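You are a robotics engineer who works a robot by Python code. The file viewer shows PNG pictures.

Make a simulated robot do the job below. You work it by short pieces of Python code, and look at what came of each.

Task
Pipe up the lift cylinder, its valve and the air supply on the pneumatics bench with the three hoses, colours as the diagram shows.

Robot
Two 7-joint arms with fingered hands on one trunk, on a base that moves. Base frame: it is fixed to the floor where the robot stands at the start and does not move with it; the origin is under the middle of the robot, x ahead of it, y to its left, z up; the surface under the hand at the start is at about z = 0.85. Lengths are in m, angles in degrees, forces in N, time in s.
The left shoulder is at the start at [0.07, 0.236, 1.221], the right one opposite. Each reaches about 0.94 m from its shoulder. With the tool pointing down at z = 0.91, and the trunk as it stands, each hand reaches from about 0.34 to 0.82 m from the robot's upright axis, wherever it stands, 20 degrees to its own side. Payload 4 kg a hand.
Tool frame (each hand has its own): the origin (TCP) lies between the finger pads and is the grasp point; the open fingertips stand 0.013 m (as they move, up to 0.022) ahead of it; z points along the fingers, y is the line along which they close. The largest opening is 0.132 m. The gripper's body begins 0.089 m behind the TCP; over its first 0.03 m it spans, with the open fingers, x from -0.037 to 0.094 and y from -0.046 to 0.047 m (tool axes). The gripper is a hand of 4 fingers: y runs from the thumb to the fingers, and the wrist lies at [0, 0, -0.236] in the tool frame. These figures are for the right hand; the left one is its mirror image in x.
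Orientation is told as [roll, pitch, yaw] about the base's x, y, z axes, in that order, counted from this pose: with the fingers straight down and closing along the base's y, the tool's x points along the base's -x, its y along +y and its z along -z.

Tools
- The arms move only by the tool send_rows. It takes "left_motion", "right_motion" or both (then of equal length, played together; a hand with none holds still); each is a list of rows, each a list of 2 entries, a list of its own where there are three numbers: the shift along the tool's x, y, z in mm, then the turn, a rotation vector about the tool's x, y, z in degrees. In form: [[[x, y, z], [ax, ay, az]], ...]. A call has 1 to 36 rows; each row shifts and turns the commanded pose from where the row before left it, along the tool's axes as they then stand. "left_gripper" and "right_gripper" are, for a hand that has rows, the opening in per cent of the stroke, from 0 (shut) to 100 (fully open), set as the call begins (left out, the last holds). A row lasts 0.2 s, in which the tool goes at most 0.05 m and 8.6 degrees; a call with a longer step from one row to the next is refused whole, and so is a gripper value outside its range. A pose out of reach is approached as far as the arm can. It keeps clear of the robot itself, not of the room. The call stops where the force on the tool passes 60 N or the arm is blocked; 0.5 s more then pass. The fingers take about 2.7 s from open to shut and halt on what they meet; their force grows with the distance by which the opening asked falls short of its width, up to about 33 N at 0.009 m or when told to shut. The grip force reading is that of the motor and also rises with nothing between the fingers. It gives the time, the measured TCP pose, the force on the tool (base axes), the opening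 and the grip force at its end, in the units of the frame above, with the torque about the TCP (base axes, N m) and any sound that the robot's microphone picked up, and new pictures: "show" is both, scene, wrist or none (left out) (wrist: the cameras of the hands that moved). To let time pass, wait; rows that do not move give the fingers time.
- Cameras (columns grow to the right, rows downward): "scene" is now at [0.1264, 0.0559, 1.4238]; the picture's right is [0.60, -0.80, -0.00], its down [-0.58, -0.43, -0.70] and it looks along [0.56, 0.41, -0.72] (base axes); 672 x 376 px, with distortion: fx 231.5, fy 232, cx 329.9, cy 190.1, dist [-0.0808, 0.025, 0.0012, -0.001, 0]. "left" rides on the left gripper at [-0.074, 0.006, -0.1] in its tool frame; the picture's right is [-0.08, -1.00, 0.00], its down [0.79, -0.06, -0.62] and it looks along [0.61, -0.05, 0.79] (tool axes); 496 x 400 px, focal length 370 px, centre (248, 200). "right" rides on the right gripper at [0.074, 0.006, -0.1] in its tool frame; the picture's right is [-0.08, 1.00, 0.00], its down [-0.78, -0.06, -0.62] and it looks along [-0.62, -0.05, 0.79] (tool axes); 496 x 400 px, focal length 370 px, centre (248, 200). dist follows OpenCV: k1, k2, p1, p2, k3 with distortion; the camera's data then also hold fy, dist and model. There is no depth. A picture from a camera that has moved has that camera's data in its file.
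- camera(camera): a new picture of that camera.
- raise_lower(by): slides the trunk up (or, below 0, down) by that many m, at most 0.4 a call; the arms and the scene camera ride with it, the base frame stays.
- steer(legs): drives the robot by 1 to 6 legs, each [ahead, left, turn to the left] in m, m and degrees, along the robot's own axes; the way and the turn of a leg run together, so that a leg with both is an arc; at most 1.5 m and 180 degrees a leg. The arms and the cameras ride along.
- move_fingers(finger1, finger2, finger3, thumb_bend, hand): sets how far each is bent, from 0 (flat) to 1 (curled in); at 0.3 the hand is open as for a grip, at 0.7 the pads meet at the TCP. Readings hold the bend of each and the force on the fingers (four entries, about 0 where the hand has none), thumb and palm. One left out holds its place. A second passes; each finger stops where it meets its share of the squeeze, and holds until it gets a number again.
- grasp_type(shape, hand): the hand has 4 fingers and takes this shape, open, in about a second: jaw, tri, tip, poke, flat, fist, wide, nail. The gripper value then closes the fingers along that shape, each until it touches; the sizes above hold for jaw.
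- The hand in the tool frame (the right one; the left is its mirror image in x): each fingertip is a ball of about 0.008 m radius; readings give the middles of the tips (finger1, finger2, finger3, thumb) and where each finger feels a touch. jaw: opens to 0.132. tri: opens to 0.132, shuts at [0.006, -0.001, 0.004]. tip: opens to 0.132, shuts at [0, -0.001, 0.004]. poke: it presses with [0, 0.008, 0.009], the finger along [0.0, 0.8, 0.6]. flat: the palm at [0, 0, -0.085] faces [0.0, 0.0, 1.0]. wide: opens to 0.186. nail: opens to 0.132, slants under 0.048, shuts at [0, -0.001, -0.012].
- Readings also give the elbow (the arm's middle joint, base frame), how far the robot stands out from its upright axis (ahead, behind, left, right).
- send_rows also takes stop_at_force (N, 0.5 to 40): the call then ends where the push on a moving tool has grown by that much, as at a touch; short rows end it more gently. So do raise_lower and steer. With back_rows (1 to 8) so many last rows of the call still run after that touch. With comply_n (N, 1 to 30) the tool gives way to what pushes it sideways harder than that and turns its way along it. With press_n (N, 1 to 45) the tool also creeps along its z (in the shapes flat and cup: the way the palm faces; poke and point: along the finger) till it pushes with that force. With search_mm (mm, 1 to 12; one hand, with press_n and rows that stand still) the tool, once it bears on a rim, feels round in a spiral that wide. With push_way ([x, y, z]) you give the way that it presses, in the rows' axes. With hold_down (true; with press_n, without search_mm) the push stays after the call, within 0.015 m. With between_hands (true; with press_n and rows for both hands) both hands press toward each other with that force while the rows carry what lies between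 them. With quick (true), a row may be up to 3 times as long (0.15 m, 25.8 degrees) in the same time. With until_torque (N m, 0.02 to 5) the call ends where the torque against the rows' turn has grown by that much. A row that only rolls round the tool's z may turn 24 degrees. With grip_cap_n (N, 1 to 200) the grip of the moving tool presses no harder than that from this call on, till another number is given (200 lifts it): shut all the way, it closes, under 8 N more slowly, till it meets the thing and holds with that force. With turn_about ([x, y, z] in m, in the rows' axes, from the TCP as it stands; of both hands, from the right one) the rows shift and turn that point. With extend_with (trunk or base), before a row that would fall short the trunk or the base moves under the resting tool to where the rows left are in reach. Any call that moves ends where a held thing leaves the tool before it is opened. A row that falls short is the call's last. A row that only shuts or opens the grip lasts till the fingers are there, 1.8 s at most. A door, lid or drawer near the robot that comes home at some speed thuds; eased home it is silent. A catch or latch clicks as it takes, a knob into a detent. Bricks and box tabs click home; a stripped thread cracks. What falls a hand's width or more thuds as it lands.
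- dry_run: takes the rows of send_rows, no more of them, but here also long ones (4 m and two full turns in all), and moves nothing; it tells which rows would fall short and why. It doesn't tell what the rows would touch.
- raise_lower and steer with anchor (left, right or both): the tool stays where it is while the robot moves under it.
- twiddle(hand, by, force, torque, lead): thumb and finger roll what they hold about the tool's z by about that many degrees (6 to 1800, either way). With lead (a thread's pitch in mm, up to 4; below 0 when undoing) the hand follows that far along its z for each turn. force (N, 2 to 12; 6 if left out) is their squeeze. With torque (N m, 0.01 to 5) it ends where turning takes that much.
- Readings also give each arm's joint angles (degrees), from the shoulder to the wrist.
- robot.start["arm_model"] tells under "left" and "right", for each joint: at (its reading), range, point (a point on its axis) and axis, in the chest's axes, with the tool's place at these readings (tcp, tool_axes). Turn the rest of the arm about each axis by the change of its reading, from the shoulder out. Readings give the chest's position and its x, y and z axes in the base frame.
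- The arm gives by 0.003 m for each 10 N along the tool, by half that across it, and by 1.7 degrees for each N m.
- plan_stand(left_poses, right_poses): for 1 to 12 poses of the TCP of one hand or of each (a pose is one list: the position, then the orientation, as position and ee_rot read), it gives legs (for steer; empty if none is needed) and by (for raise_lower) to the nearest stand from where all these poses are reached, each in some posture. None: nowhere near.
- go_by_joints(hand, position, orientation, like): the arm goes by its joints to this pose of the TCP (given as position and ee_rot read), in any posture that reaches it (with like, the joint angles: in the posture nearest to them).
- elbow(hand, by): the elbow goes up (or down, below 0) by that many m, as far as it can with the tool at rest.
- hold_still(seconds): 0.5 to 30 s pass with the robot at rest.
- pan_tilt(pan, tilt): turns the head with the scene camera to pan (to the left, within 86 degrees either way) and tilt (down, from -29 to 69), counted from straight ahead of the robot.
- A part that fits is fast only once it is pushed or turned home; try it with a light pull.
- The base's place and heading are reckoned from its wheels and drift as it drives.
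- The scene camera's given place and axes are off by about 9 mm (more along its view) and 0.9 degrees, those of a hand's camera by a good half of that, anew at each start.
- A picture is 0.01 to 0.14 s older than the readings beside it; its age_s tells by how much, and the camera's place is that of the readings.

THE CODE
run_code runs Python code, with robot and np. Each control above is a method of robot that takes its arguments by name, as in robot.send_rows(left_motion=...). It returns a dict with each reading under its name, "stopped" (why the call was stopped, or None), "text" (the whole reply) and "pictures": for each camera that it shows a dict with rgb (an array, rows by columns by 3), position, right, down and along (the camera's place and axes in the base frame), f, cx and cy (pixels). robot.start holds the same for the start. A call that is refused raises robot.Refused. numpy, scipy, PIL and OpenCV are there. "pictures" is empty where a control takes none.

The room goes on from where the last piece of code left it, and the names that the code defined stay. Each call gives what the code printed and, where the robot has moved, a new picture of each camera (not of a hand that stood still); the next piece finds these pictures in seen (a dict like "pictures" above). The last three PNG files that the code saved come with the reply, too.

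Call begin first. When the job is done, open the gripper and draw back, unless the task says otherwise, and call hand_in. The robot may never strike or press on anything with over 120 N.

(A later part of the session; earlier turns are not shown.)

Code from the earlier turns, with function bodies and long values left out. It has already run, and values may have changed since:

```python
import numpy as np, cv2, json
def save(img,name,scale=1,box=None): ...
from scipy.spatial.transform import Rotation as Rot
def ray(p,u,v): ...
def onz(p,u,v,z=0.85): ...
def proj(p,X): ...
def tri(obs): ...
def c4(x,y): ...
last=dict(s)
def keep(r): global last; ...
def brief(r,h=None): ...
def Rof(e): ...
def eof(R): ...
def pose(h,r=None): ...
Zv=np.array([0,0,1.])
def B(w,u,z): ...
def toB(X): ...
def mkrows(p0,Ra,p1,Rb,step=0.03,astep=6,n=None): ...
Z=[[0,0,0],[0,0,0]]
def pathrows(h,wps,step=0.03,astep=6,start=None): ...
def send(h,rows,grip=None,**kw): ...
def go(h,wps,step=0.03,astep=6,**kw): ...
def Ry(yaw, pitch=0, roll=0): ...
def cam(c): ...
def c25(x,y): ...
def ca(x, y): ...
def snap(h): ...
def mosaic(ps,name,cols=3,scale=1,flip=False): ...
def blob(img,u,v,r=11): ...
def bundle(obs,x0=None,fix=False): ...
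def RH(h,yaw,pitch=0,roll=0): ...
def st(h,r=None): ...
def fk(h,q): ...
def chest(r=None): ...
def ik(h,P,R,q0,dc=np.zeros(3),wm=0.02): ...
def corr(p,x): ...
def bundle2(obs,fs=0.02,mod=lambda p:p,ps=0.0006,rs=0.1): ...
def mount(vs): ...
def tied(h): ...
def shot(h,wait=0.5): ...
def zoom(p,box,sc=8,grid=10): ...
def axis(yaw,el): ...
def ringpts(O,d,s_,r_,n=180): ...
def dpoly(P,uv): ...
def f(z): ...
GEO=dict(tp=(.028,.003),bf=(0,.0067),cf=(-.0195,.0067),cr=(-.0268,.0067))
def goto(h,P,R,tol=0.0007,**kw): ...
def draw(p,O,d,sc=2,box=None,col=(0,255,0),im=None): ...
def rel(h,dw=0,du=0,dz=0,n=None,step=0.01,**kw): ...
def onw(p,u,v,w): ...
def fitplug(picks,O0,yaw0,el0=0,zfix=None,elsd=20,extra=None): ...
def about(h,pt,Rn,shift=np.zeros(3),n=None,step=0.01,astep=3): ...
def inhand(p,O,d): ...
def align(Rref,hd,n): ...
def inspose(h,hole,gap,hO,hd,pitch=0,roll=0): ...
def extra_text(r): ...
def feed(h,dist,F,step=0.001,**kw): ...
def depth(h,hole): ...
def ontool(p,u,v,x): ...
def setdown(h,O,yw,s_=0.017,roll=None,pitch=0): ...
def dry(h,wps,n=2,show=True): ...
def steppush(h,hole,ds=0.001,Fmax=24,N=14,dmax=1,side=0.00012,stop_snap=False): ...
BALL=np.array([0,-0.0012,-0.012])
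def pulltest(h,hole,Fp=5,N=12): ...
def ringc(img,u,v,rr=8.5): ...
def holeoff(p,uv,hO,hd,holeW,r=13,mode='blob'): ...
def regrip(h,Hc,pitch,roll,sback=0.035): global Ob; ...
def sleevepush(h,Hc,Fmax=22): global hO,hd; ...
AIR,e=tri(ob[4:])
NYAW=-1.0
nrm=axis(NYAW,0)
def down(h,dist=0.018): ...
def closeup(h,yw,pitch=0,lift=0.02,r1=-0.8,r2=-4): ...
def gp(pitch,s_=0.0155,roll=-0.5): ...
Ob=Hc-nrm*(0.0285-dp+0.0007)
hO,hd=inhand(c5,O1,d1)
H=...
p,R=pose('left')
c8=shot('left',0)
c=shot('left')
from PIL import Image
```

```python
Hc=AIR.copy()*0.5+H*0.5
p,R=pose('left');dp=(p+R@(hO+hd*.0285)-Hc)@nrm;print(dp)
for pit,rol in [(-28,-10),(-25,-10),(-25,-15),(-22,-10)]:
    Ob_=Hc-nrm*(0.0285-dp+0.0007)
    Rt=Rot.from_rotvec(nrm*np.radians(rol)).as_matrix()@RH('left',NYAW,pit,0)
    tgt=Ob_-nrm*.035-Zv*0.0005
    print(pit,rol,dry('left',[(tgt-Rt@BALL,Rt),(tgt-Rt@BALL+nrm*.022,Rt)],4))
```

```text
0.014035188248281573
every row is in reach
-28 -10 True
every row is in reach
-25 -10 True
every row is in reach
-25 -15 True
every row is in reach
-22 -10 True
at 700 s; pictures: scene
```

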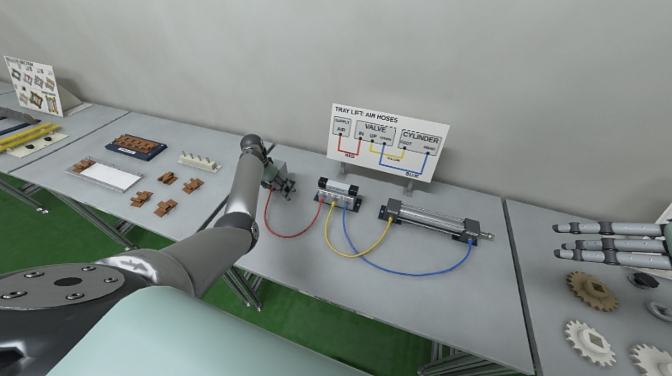

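```python
c8=regrip('left',Hc,-28,-10)
zoom(c8,(200,130,360,330),5)
```

```text
left: wuz=[0.7583 0.6367 0.8856] e=[-6.1 -6.2 -1.7] F=[ 0.  -0.4  0.4] M=[0.   0.01 0.01] w=0.0245 gf=0.0 ff=[0.0, 0.1, 0.1, 0.0, 0.0, 0.1] j=[40.4, 11.8, 26.0, 51.2, 4.0, -89.5, -122.4]
every row is in reach
left: wuz=[0.7435 0.6383 0.8859] e=[-11.1 -27.7   3.7] F=[-0.8 -0.  -0.6] M=[-0.01  0.01 -0.01] w=0.0245 gf=0.1 ff=[0.0, 0.1, 0.0, 0.0, 0.0, 0.0] j=[32.6, -2.6, 52.2, 74.5, -5.2, -81.7, -132.2]
at 707 s; pictures: scene, left
```

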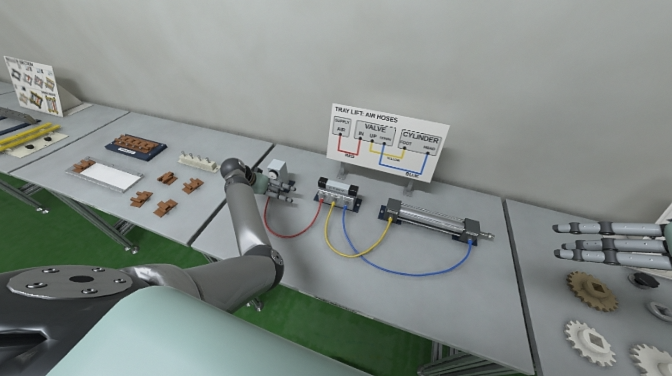

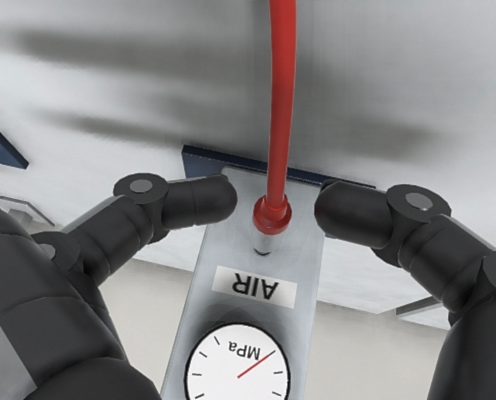

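```python
Image.fromarray(zoom(c8,(200,130,360,330),5)).save('z.png')
Image.fromarray(draw(c8,Ob,nrm,5,(200,130,360,330))).save('d.png')
print(proj(c8,np.array([Ob-nrm*.035, Hc])))
print(GEO)
```

```text
[[280.4303 208.4652]
 [264.773  251.3125]]
{'tp': (0.028, 0.003), 'bf': (0, 0.0067), 'cf': (-0.0195, 0.0067), 'cr': (-0.0268, 0.0067)}
at 707 s; pictures: z.png, d.png
```

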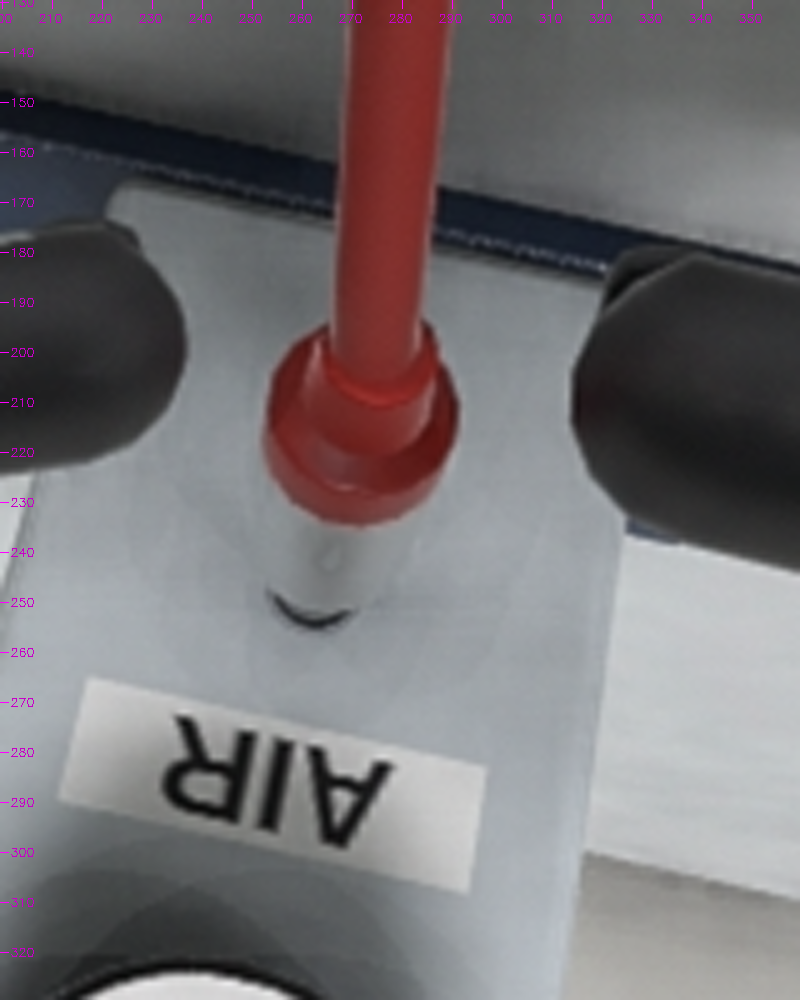

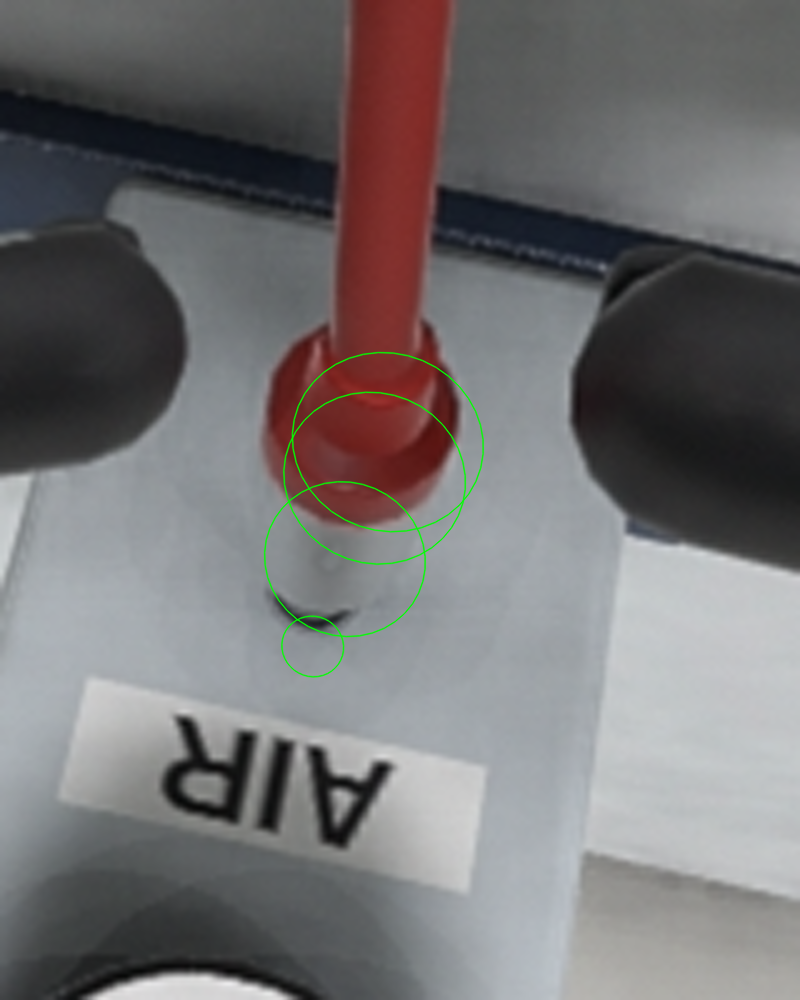

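```python
dlt=B(0,-0.001,-0.0017)
print(dlt)
Hc=Hc+dlt;Ob=Ob+dlt
p,R=pose('left');r=send('left',mkrows(p,R,p+dlt+nrm*.001,R,n=2)+[Z]*2);st('left')
c8=shot('left')
Image.fromarray(draw(c8,Ob,nrm,5,(200,130,360,330),im=zoom(c8,(200,130,360,330),5))).save('d.png')
```

```text
[ 0.0002 -0.001  -0.0017]
left: wuz=[0.7449 0.6381 0.8835] e=[-11.1 -27.7   3.7] F=[ 0.6 -0.  -0.1] M=[-0.03  0.07 -0.01] w=0.0245 gf=0.1 ff=[0.0, 0.1, 0.1, 0.1, 0.1, 0.0] j=[32.6, -2.5, 52.0, 74.1, -5.2, -81.4, -132.1]
at 709 s; pictures: scene, d.png
```

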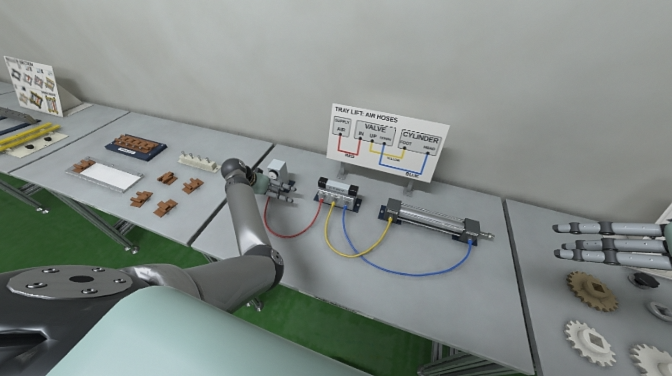

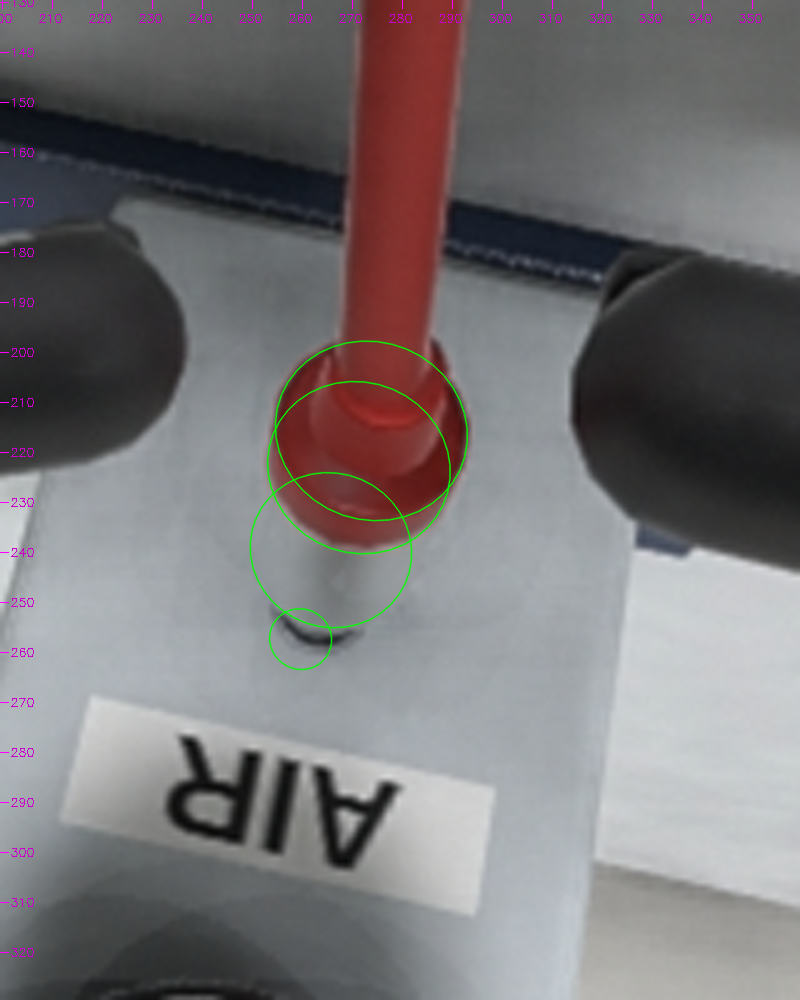

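```python
ca_,cb_=sleevepush('left',Hc)
st('left')
mosaic([ca_,cb_],'m.png',2,1.5,False)
```

```text
left: wuz=[0.7449 0.6382 0.8836] e=[-11.1 -27.7   3.7] F=[-0.2 -0.1 -0.4] M=[-0.   -0.01 -0.02] w=0.0019 gf=6.4 ff=[0.0, 4.8, 0.1, 0.1, 4.8, 0.0] j=[32.6, -2.5, 52.0, 74.1, -5.2, -81.4, -132.1]
left: wuz=[0.7448 0.6382 0.8836] e=[-11.1 -27.7   3.7] F=[0.5 0.1 0.3] M=[-0.05 -0.02  0.01] w=0.0008 gf=14.7 ff=[0.1, 12.6, 0.0, 0.0, 13.3, 0.0] j=[32.6, -2.5, 52.0, 74.1, -5.2, -81.4, -132.1]
[[-0.0241, 0.0758, 0.0051], [-0.0007, 0.0067, -0.0111], [0.0228, 0.0742, 0.0053], [-0.0001, -0.0129, -0.0124]] [None, [0.0, 0.002, -0.0109], None, [0.0002, -0.0061, -0.012]]
depth 13.9 F [-3.8  0.5  0.5] M [ 0.03  0.   -0.03] [0.1, 20.9, 0.1, 0.1, 23.5, 0.0] 0.0007
depth 14.0 F [-4.  -0.1 -0.1] M [ 0.03 -0.04 -0.02] [0.1, 21.2, 0.0, 0.1, 24.4, 0.1] 0.0007
depth 16.3 F [-4.3 -0.6  0.1] M [ 0.   -0.03  0.02] [0.0, 21.3, 0.0, 0.0, 24.7, 0.1] 0.0008
depth 16.2 F [-6.7 -0.1 -0.2] M [-0.04 -0.02  0.03] [0.0, 21.5, 0.0, 0.0, 26.0, 0.0] 0.0009
depth 16.6 F [-8.6  0.1 -0.3] M [-0.04 -0.07 -0.01] [0.0, 21.5, 0.1, 0.0, 28.0, 0.0] 0.0007
depth 17.1 F [-11.3  -0.3   0.2] M [-0.01 -0.08  0.03] [0.0, 22.0, 0.1, 0.0, 29.6, 0.0] 0.0008
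depth 18.5 F [-13.8  -0.2   0.3] M [-0.01 -0.11  0.09] [0.1, 22.6, 0.0, 0.0, 31.6, 0.0] 0.0016
depth 18.9 F [-15.3   0.5   0.2] M [-0.03 -0.11  0.06] [0.0, 22.4, 0.0, 0.0, 32.7, 0.1] 0.0014
depth 22.2 F [-11.9   0.6  -0.3] M [ 0.   -0.08  0.05] [0.1, 22.2, 0.0, 0.0, 29.2, 0.0] 0.0014
depth 22.7 F [-12.2  -0.2   0.3] M [ 0.01 -0.1   0.04] [0.0, 22.3, 0.0, 0.0, 29.3, 0.0] 0.0014
depth 24.2 F [-11.9  -0.1   0.2] M [-0.   -0.05  0.03] [0.0, 22.0, 0.0, 0.0, 29.7, 0.0] 0.0014
depth 25.4 F [-12.1   0.3  -0.3] M [-0.03 -0.12  0.03] [0.1, 22.0, 0.0, 0.0, 29.3, 0.0] 0.0014
depth 26.8 F [-12.1   0.1   0.1] M [ 0.01 -0.12  0.02] [0.0, 22.1, 0.0, 0.0, 28.9, 0.1] 0.0016
  >> heard: snap
depth 29.5 F [-13.2  -0.3   0.2] M [-0.02 -0.12  0.02] [0.0, 22.4, 0.0, 0.0, 29.2, 0.1] 0.0016
depth 28.4 F [-13.9  -0.6  -0. ] M [ 0.02 -0.18  0.05] [0.1, 25.6, 0.0, 0.0, 24.1, 0.0] 0.0017
depth 28.5 F [-16.7  -0.6   0.1] M [-0.03 -0.16  0.  ] [0.0, 28.1, 0.0, 0.0, 24.8, 0.0] 0.0021
depth 28.7 F [-20.3  -0.4   0.2] M [ 0.01 -0.2   0.01] [0.0, 30.9, 0.1, 0.0, 25.6, 0.0] 0.0022
depth 28.8 F [-23.3  -0.7   0.3] M [ 0.02 -0.2   0.04] [0.0, 33.1, 0.1, 0.0, 25.9, 0.0] 0.0023
left: wuz=[0.7602 0.6373 0.8821] e=[-11.3 -27.3   4.3] F=[-23.3  -0.8  -0.1] M=[ 0.02 -0.2   0.04] w=0.0023 gf=32.8 ff=[0.0, 33.1, 0.1, 0.0, 25.9, 0.0] j=[34.5, -0.2, 50.0, 68.3, -4.3, -79.0, -130.5]
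at 729 s; pictures: scene, left, m.png
```

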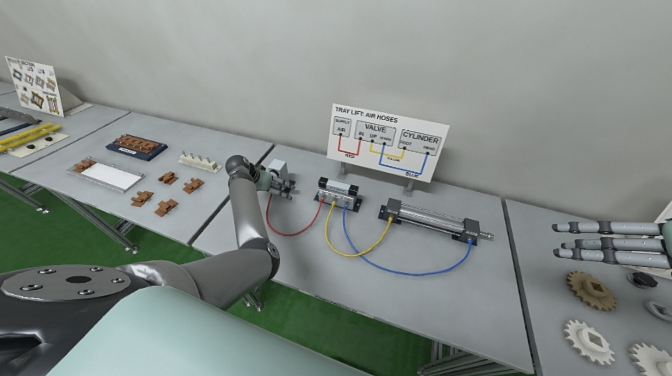

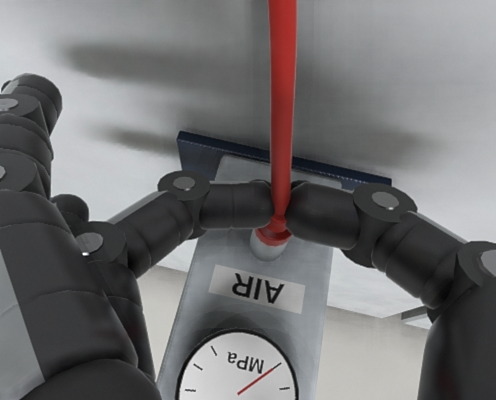

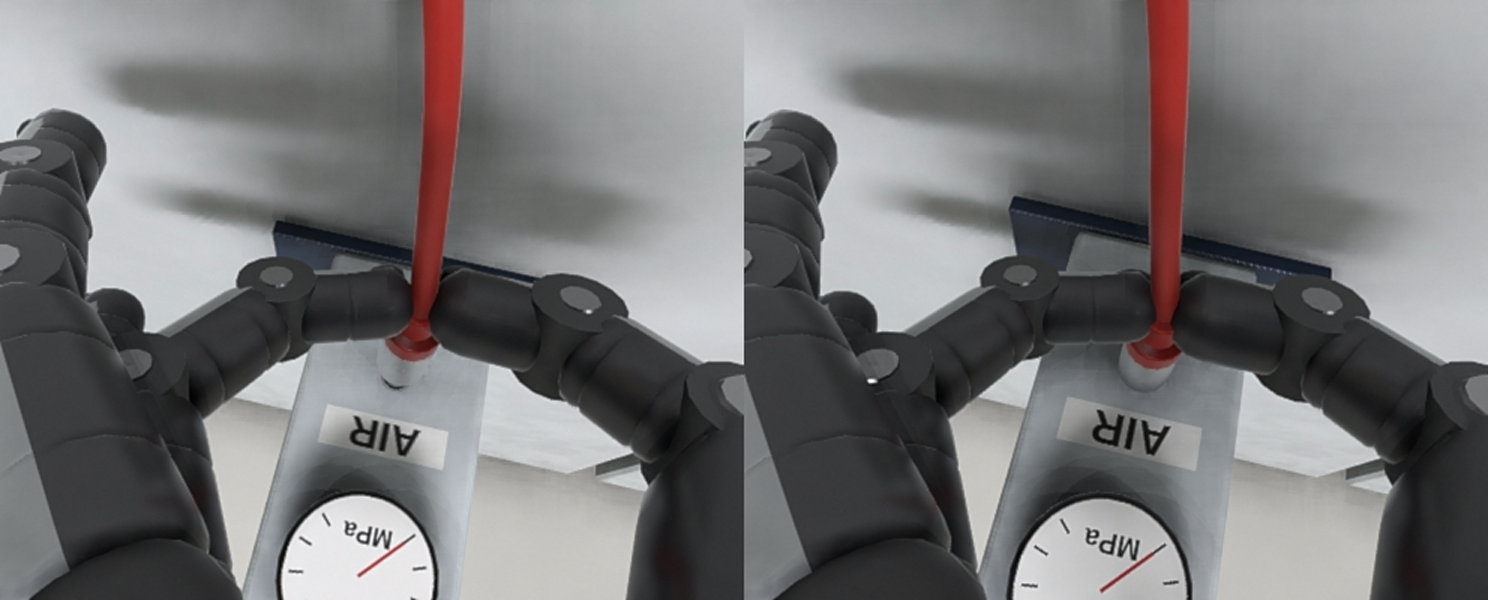

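```python
pulltest('left',Hc)
st('left')
r=send('left',[Z]*8,grip=19);st('left')
c9=shot('left')
Image.fromarray(zoom(c9,(200,130,360,330),5)).save('z.png')
```

```text
depth 28.8 F [-21.3  -1.4   0.2]
depth 28.7 F [-16.4  -0.5  -0.3]
depth 28.6 F [-12.8  -0.9  -0. ]
depth 28.2 F [-8.2 -0.9  0.2]
depth 27.8 F [-4.7 -0.1  0. ]
depth 28.2 F [-2.   1.   0.1]
depth 27.9 F [-1.1  0.7  0. ]
depth 27.9 F [2.2 0.6 0.1]
depth 27.9 F [3.4 1.2 0.1]
depth 27.7 F [5.5 1.7 0.2]
left: wuz=[0.7593 0.6374 0.8842] e=[-11.1 -27.5   3.7] F=[3.  0.6 0. ] M=[0.   0.05 0.  ] w=0.0 gf=32.8 ff=[0.0, 18.8, 0.0, 0.0, 21.0, 0.0] j=[33.8, -1.1, 50.5, 70.7, -5.3, -80.0, -130.6]
left: wuz=[0.7592 0.6376 0.8845] e=[-11.2 -27.7   3.9] F=[-1.4  0.5 -0.6] M=[-0.02 -0.01  0.  ] w=0.0261 gf=0.0 ff=[0.0, 0.1, 0.0, 0.0, 0.0, 0.0] j=[33.8, -1.0, 50.5, 70.6, -5.2, -79.9, -130.5]
at 742 s; pictures: scene, left, z.png
```

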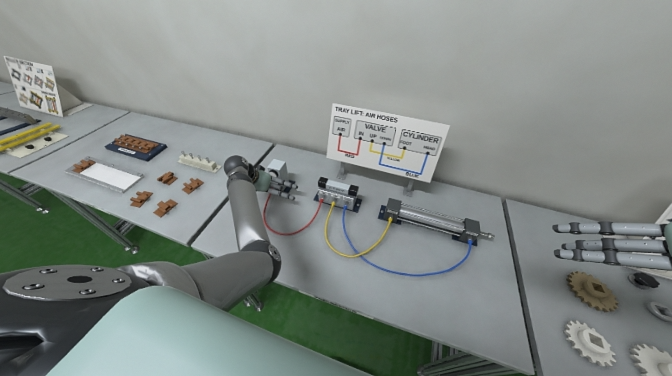

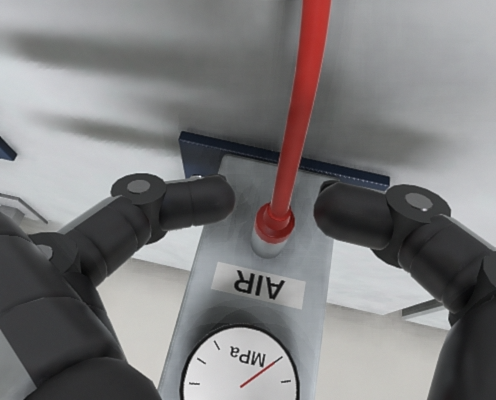

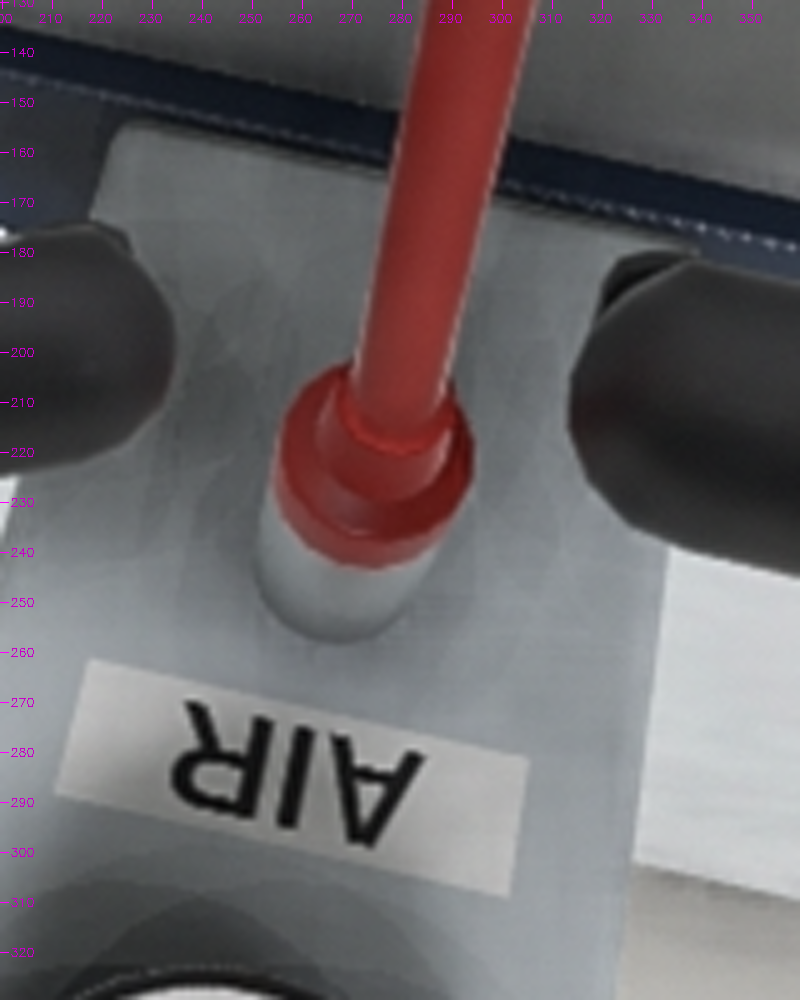

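```python
p,R=pose('left')
r=send('left',mkrows(p,R,p-nrm*.006-R[:,2]*.022,R,n=6)+[Z],stop_at_force=3);st('left');print(r['stopped'])
r=rel('left',dw=-.03,dz=.04);st('left')
r=robot.raise_lower(by=0.08);keep(r);st('left');st('right')
c=shot('left')
```

```text
left: wuz=[0.7422 0.6414 0.9028] e=[-11.2 -27.7   3.9] F=[ 0.5  0.6 -1.4] M=[ 0.01 -0.    0.01] w=0.0261 gf=0.0 ff=[0.1, 0.0, 0.0, 0.0, 0.1, 0.1] j=[32.8, -2.5, 51.6, 76.8, -6.3, -84.3, -130.6]
None
left: wuz=[0.7112 0.6429 0.9448] e=[-11.2 -27.7   3.9] F=[-0.2 -0.1 -0.7] M=[ 0.01  0.02 -0.03] w=0.0261 gf=0.1 ff=[0.1, 0.1, 0.0, 0.0, 0.0, 0.0] j=[31.8, -5.2, 52.9, 88.0, -7.6, -92.9, -130.5]
left: wuz=[0.7113 0.6414 1.0223] e=[-11.2 -27.7   3.9] F=[-0.1  0.3  0. ] M=[-0.01  0.   -0.01] w=0.0261 gf=0.2 ff=[0.1, 0.0, 0.0, 0.0, 0.0, 0.0] j=[31.7, -5.2, 52.5, 88.0, -5.5, -92.8, -132.2]
right: wuz=[ 0.5384 -0.2093  1.3071] e=[  0.2 -20.1  -0.8] F=[0.4 0.1 0.6] M=[-0.02 -0.01 -0.02] w=0.1321 gf=0.0 ff=[0.0, 0.0, 0.0, 0.0, 0.0, 0.0] j=[162.3, 75.5, -140.0, 129.4, -83.4, 9.6, 48.8]
at 747 s; pictures: scene, right, left
```

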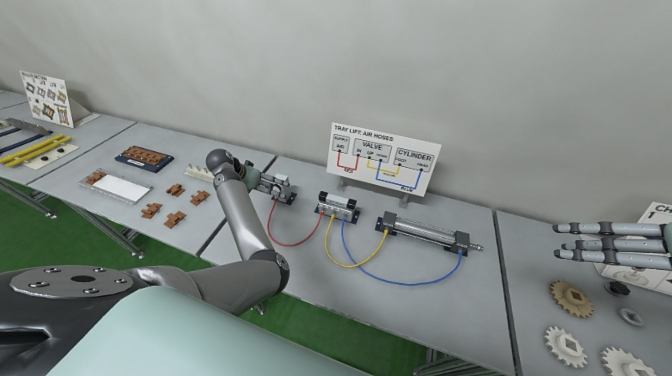

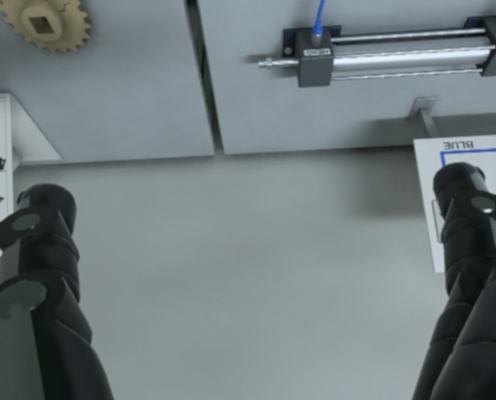

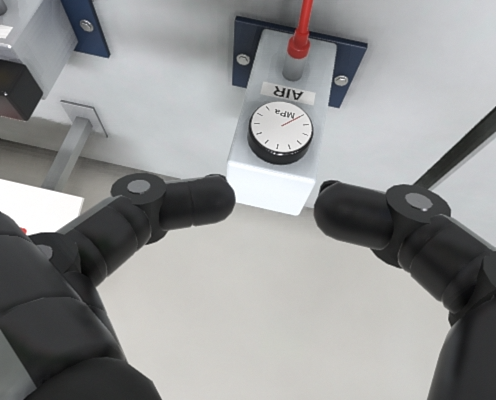

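```python
Rv=RH('left',0,-10,0)
wp=[(B(0.64,0.53,1.05),Rv)]
print(dry('left',wp,6))
wp2=[(B(0.64,0.53,1.05),Rv),(B(0.66,0.42,1.03),Rv),(B(0.66,0.22,1.03),Rv)]
print(dry('left',wp2,6))
```

```text
every row is in reach
True
every row is in reach
True
at 747 s; pictures: scene
```

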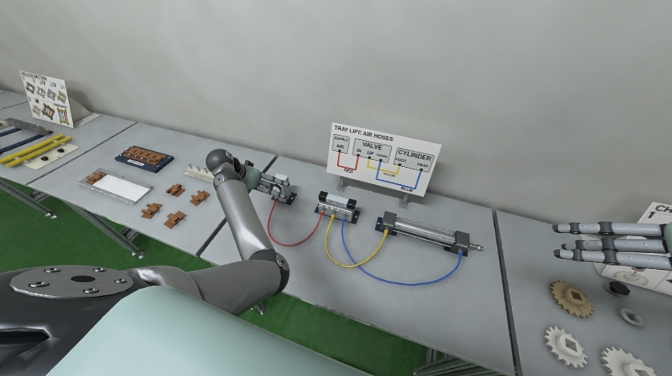

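```python
r=go('left',[(B(0.66,0.60,1.05),Rv)],0.02,5,grip=100);st('left')
v1=shot('left')
r=go('left',[(B(0.68,0.44,1.04),Rv)],0.025,5);st('left')
v2=shot('left')
r=go('left',[(B(0.68,0.24,1.04),Rv)],0.025,5);st('left')
v3=shot('left')
for n,v in (('v1',v1),('v2',v2),('v3',v3)):
    Image.fromarray(v['rgb'][::-1,::-1]).resize((992,800),Image.BICUBIC).save(n+'.png')
```

```text
left: wuz=[0.661  0.6002 1.0495] e=[ 0.1 -9.9  0.3] F=[ 0.6 -0.4  0.1] M=[ 0.02 -0.03  0.02] w=0.0964 gf=0.1 ff=[0.0, 0.0, 0.1, 0.0, 0.1, 0.0] j=[20.6, 4.4, 25.0, 97.3, -2.4, -108.7, -111.7]
left: wuz=[0.6797 0.4407 1.0424] e=[ 0.2 -9.8 -0.2] F=[ 0.1 -1.   0.2] M=[0.02 0.03 0.01] w=0.132 gf=0.1 ff=[0.0, 0.0, 0.1, 0.0, 0.1, 0.0] j=[17.9, 0.4, 3.9, 100.0, -1.1, -107.9, -92.0]
left: wuz=[0.6803 0.2388 1.0406] e=[-0.1 -9.9  0.3] F=[-0.4 -0.2  1. ] M=[0.02 0.01 0.01] w=0.132 gf=0.1 ff=[0.0, 0.0, 0.1, 0.1, 0.1, 0.0] j=[22.8, -4.7, -21.8, 92.3, 1.4, -105.9, -67.7]
at 755 s; pictures: scene, left, v1.png, v2.png, v3.png
```

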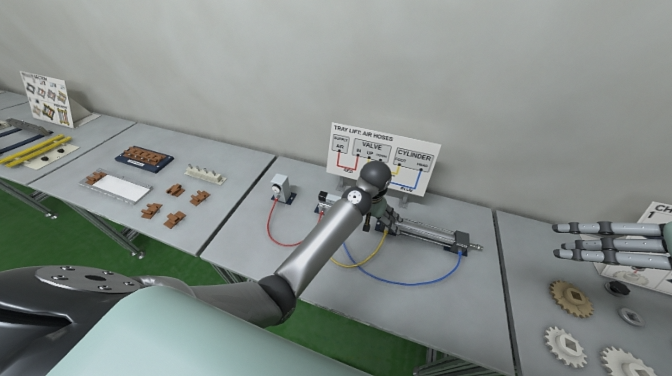

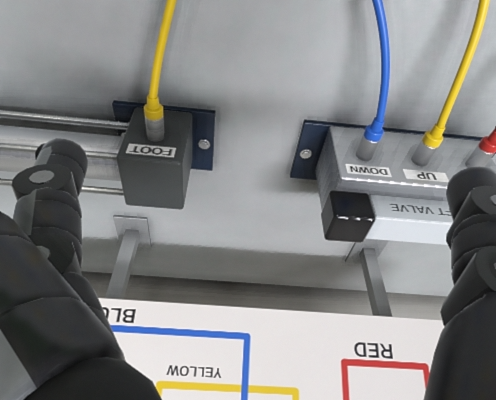

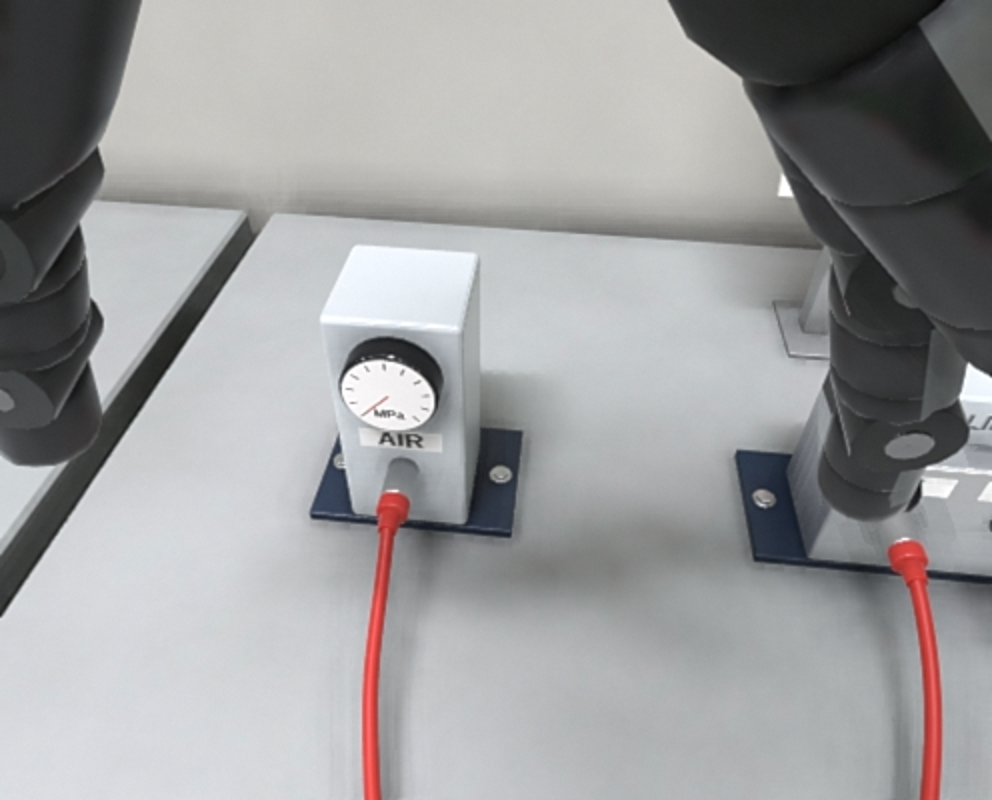

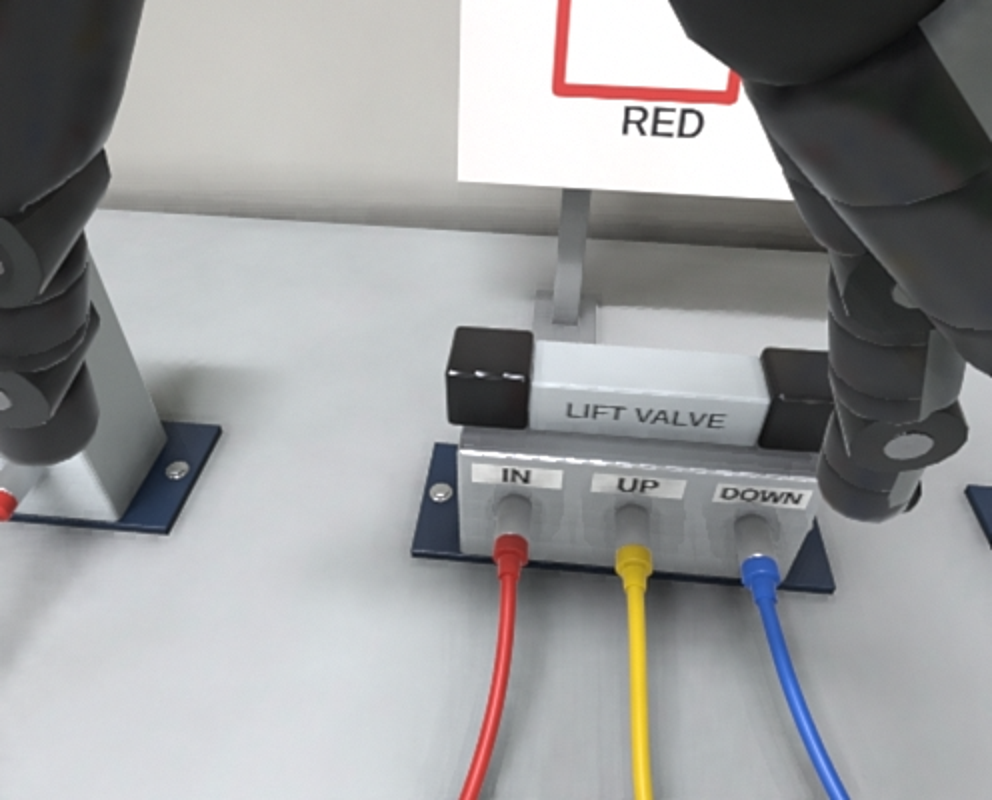

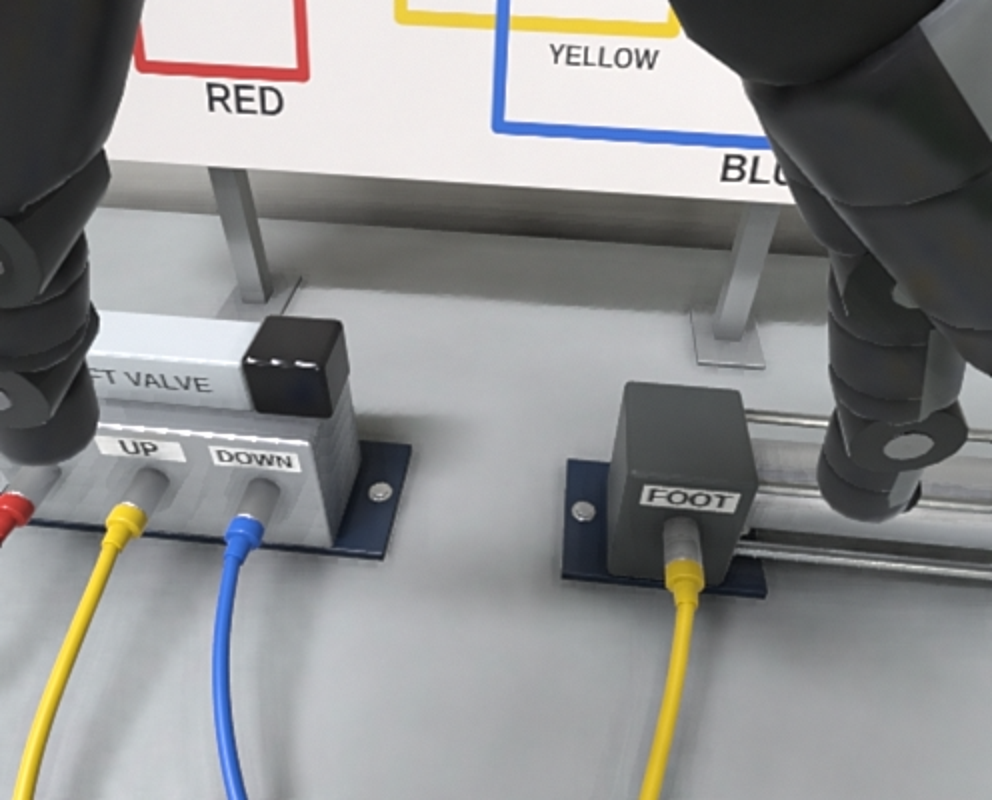

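```python
wp=[(B(0.60,0.40,1.08),Rv),(B(0.54,0.62,1.10),Rv)]
if dry('left',wp,6):
    r=go('left',wp,0.025,5);st('left')
s=cam('scene')
Image.fromarray(zoom(s,(250,110,500,300),4,50)).save('s.png')
cr=shot('right')
Image.fromarray(cr['rgb'][0:120,240:400][::-1,::-1]).resize((800,600),Image.BICUBIC).save('h.png')
```

```text
left hand would fall short: row 6, 7, 8, 9, 10, 11, 12 (row 6: joint 6 at its end (1 is at the shoulder); short by 0.028 m and 0.0 degrees; another posture of the arm reaches the last pose; with extend_with the robot looks for a place from which the rows are in reach)
at 755 s; pictures: scene, s.png, h.png
```

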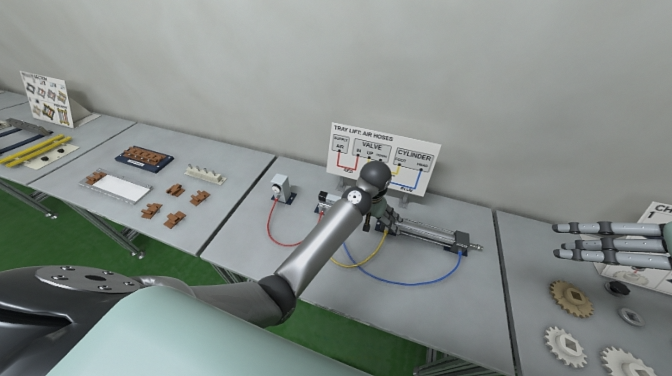

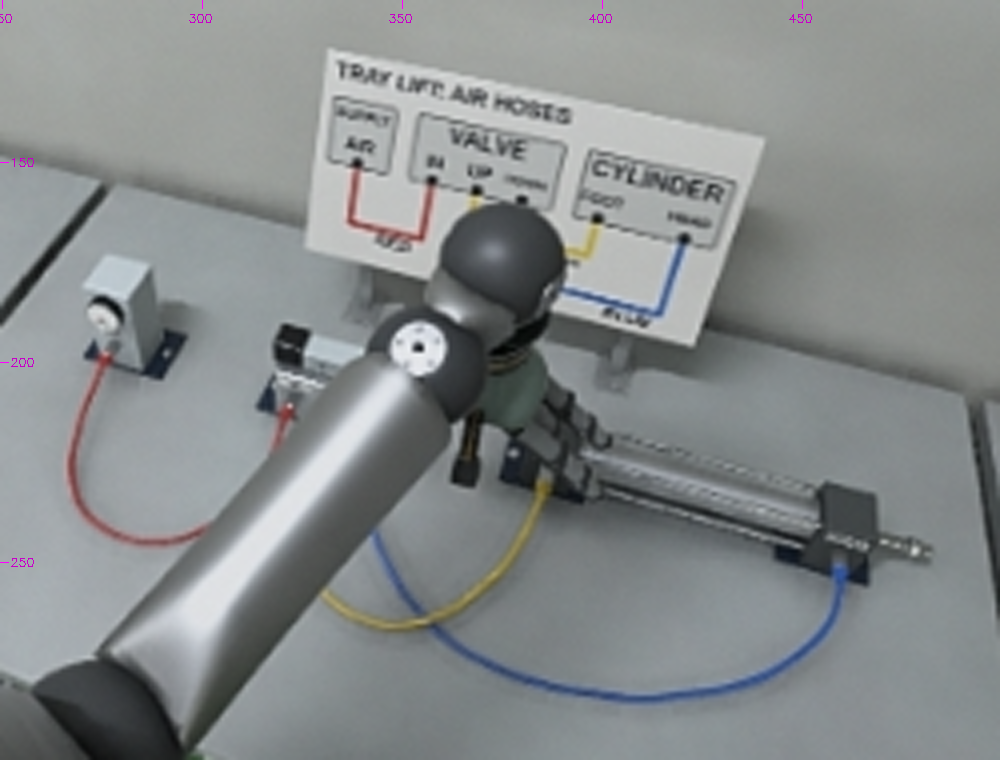

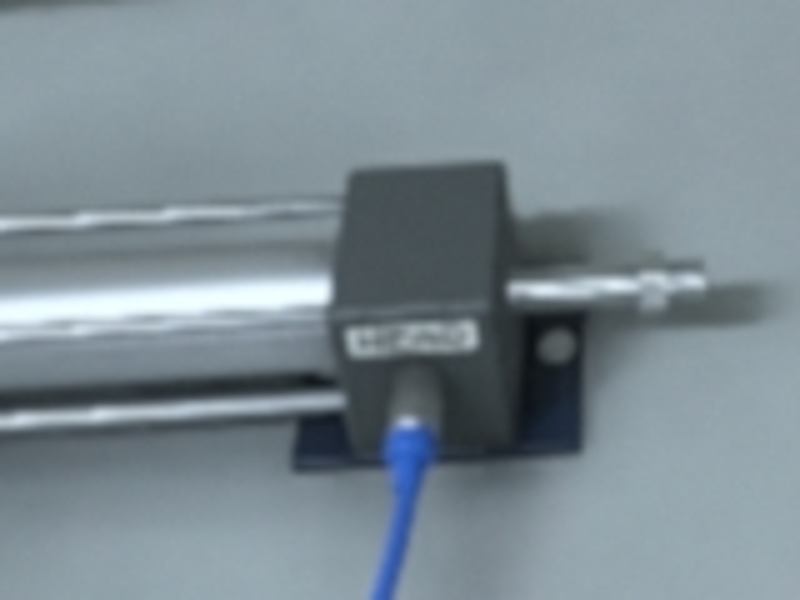

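```python
Rb=RH('left',0,-30,0)
wp=[(B(0.65,0.42,1.06),RH('left',0,-22,0)),(B(0.60,0.66,1.08),Rb)]
if dry('left',wp,6):
    r=go('left',wp,0.025,5);st('left')
r=robot.hold_still(seconds=2);keep(r);st('left');st('right')
s=cam('scene')
Image.fromarray(zoom(s,(250,110,500,300),4,50)).save('s.png')
```

```text
every row is in reach
left: wuz=[0.6031 0.661  1.0772] e=[ -0.4 -30.2  -0.4] F=[ 0.2 -0.5  0.1] M=[ 0.02 -0.01  0.  ] w=0.132 gf=0.1 ff=[0.1, 0.1, 0.0, 0.0, 0.0, 0.0] j=[21.9, -11.1, 53.0, 115.1, 1.1, -101.2, -144.2]
left: wuz=[0.603  0.6606 1.0786] e=[ -0.2 -30.1  -0.2] F=[-0.6 -0.1  0.5] M=[0.02 0.03 0.  ] w=0.132 gf=0.1 ff=[0.1, 0.0, 0.0, 0.0, 0.0, 0.1] j=[21.6, -11.0, 52.6, 115.2, 1.1, -101.0, -143.7]
right: wuz=[ 0.5388 -0.21    1.3072] e=[  0.2 -20.1  -0.7] F=[ 0.3 -0.5 -0.2] M=[-0.02  0.01  0.01] w=0.1321 gf=0.1 ff=[0.0, 0.1, 0.0, 0.0, 0.0, 0.0] j=[162.3, 75.4, -139.9, 129.2, -83.5, 9.8, 48.6]
at 761 s; pictures: scene, left, s.png
```

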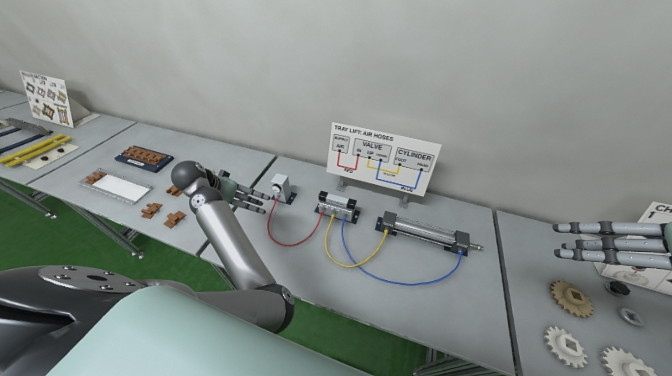

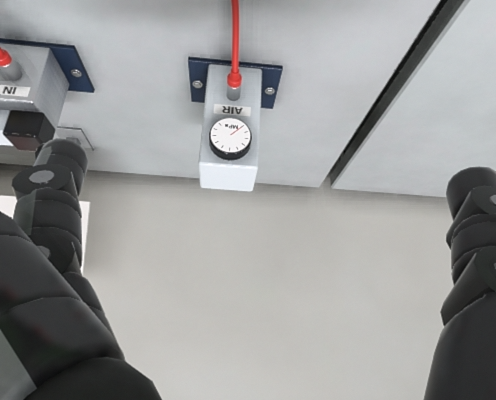

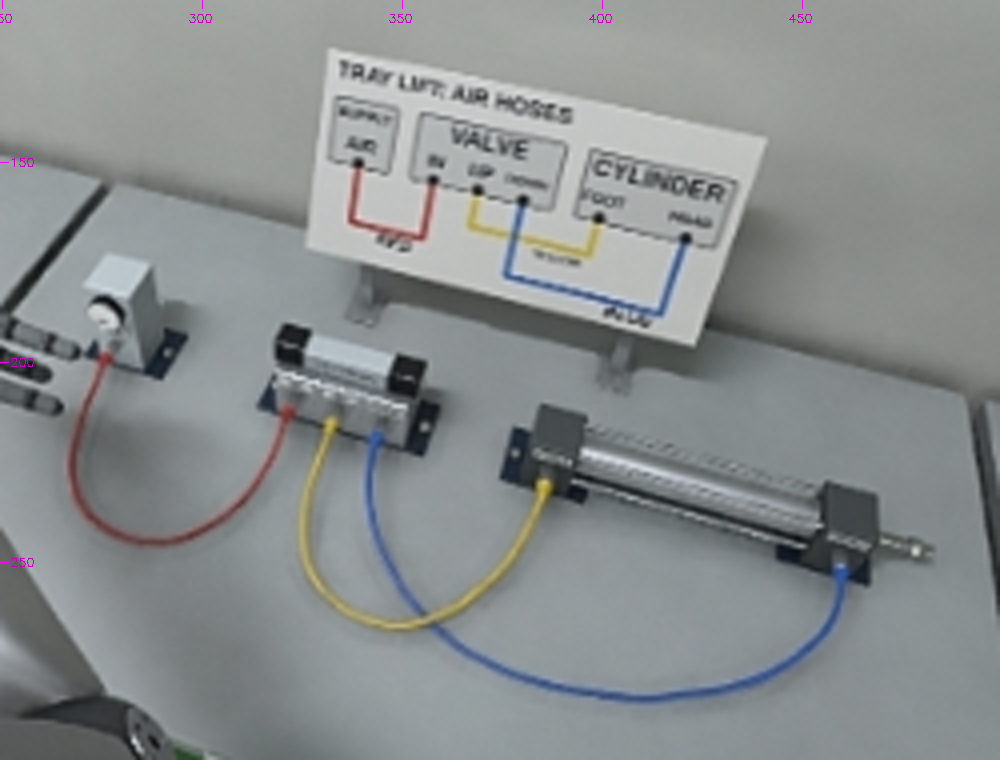

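Request:
hand_in()

```text
Handed in.
```

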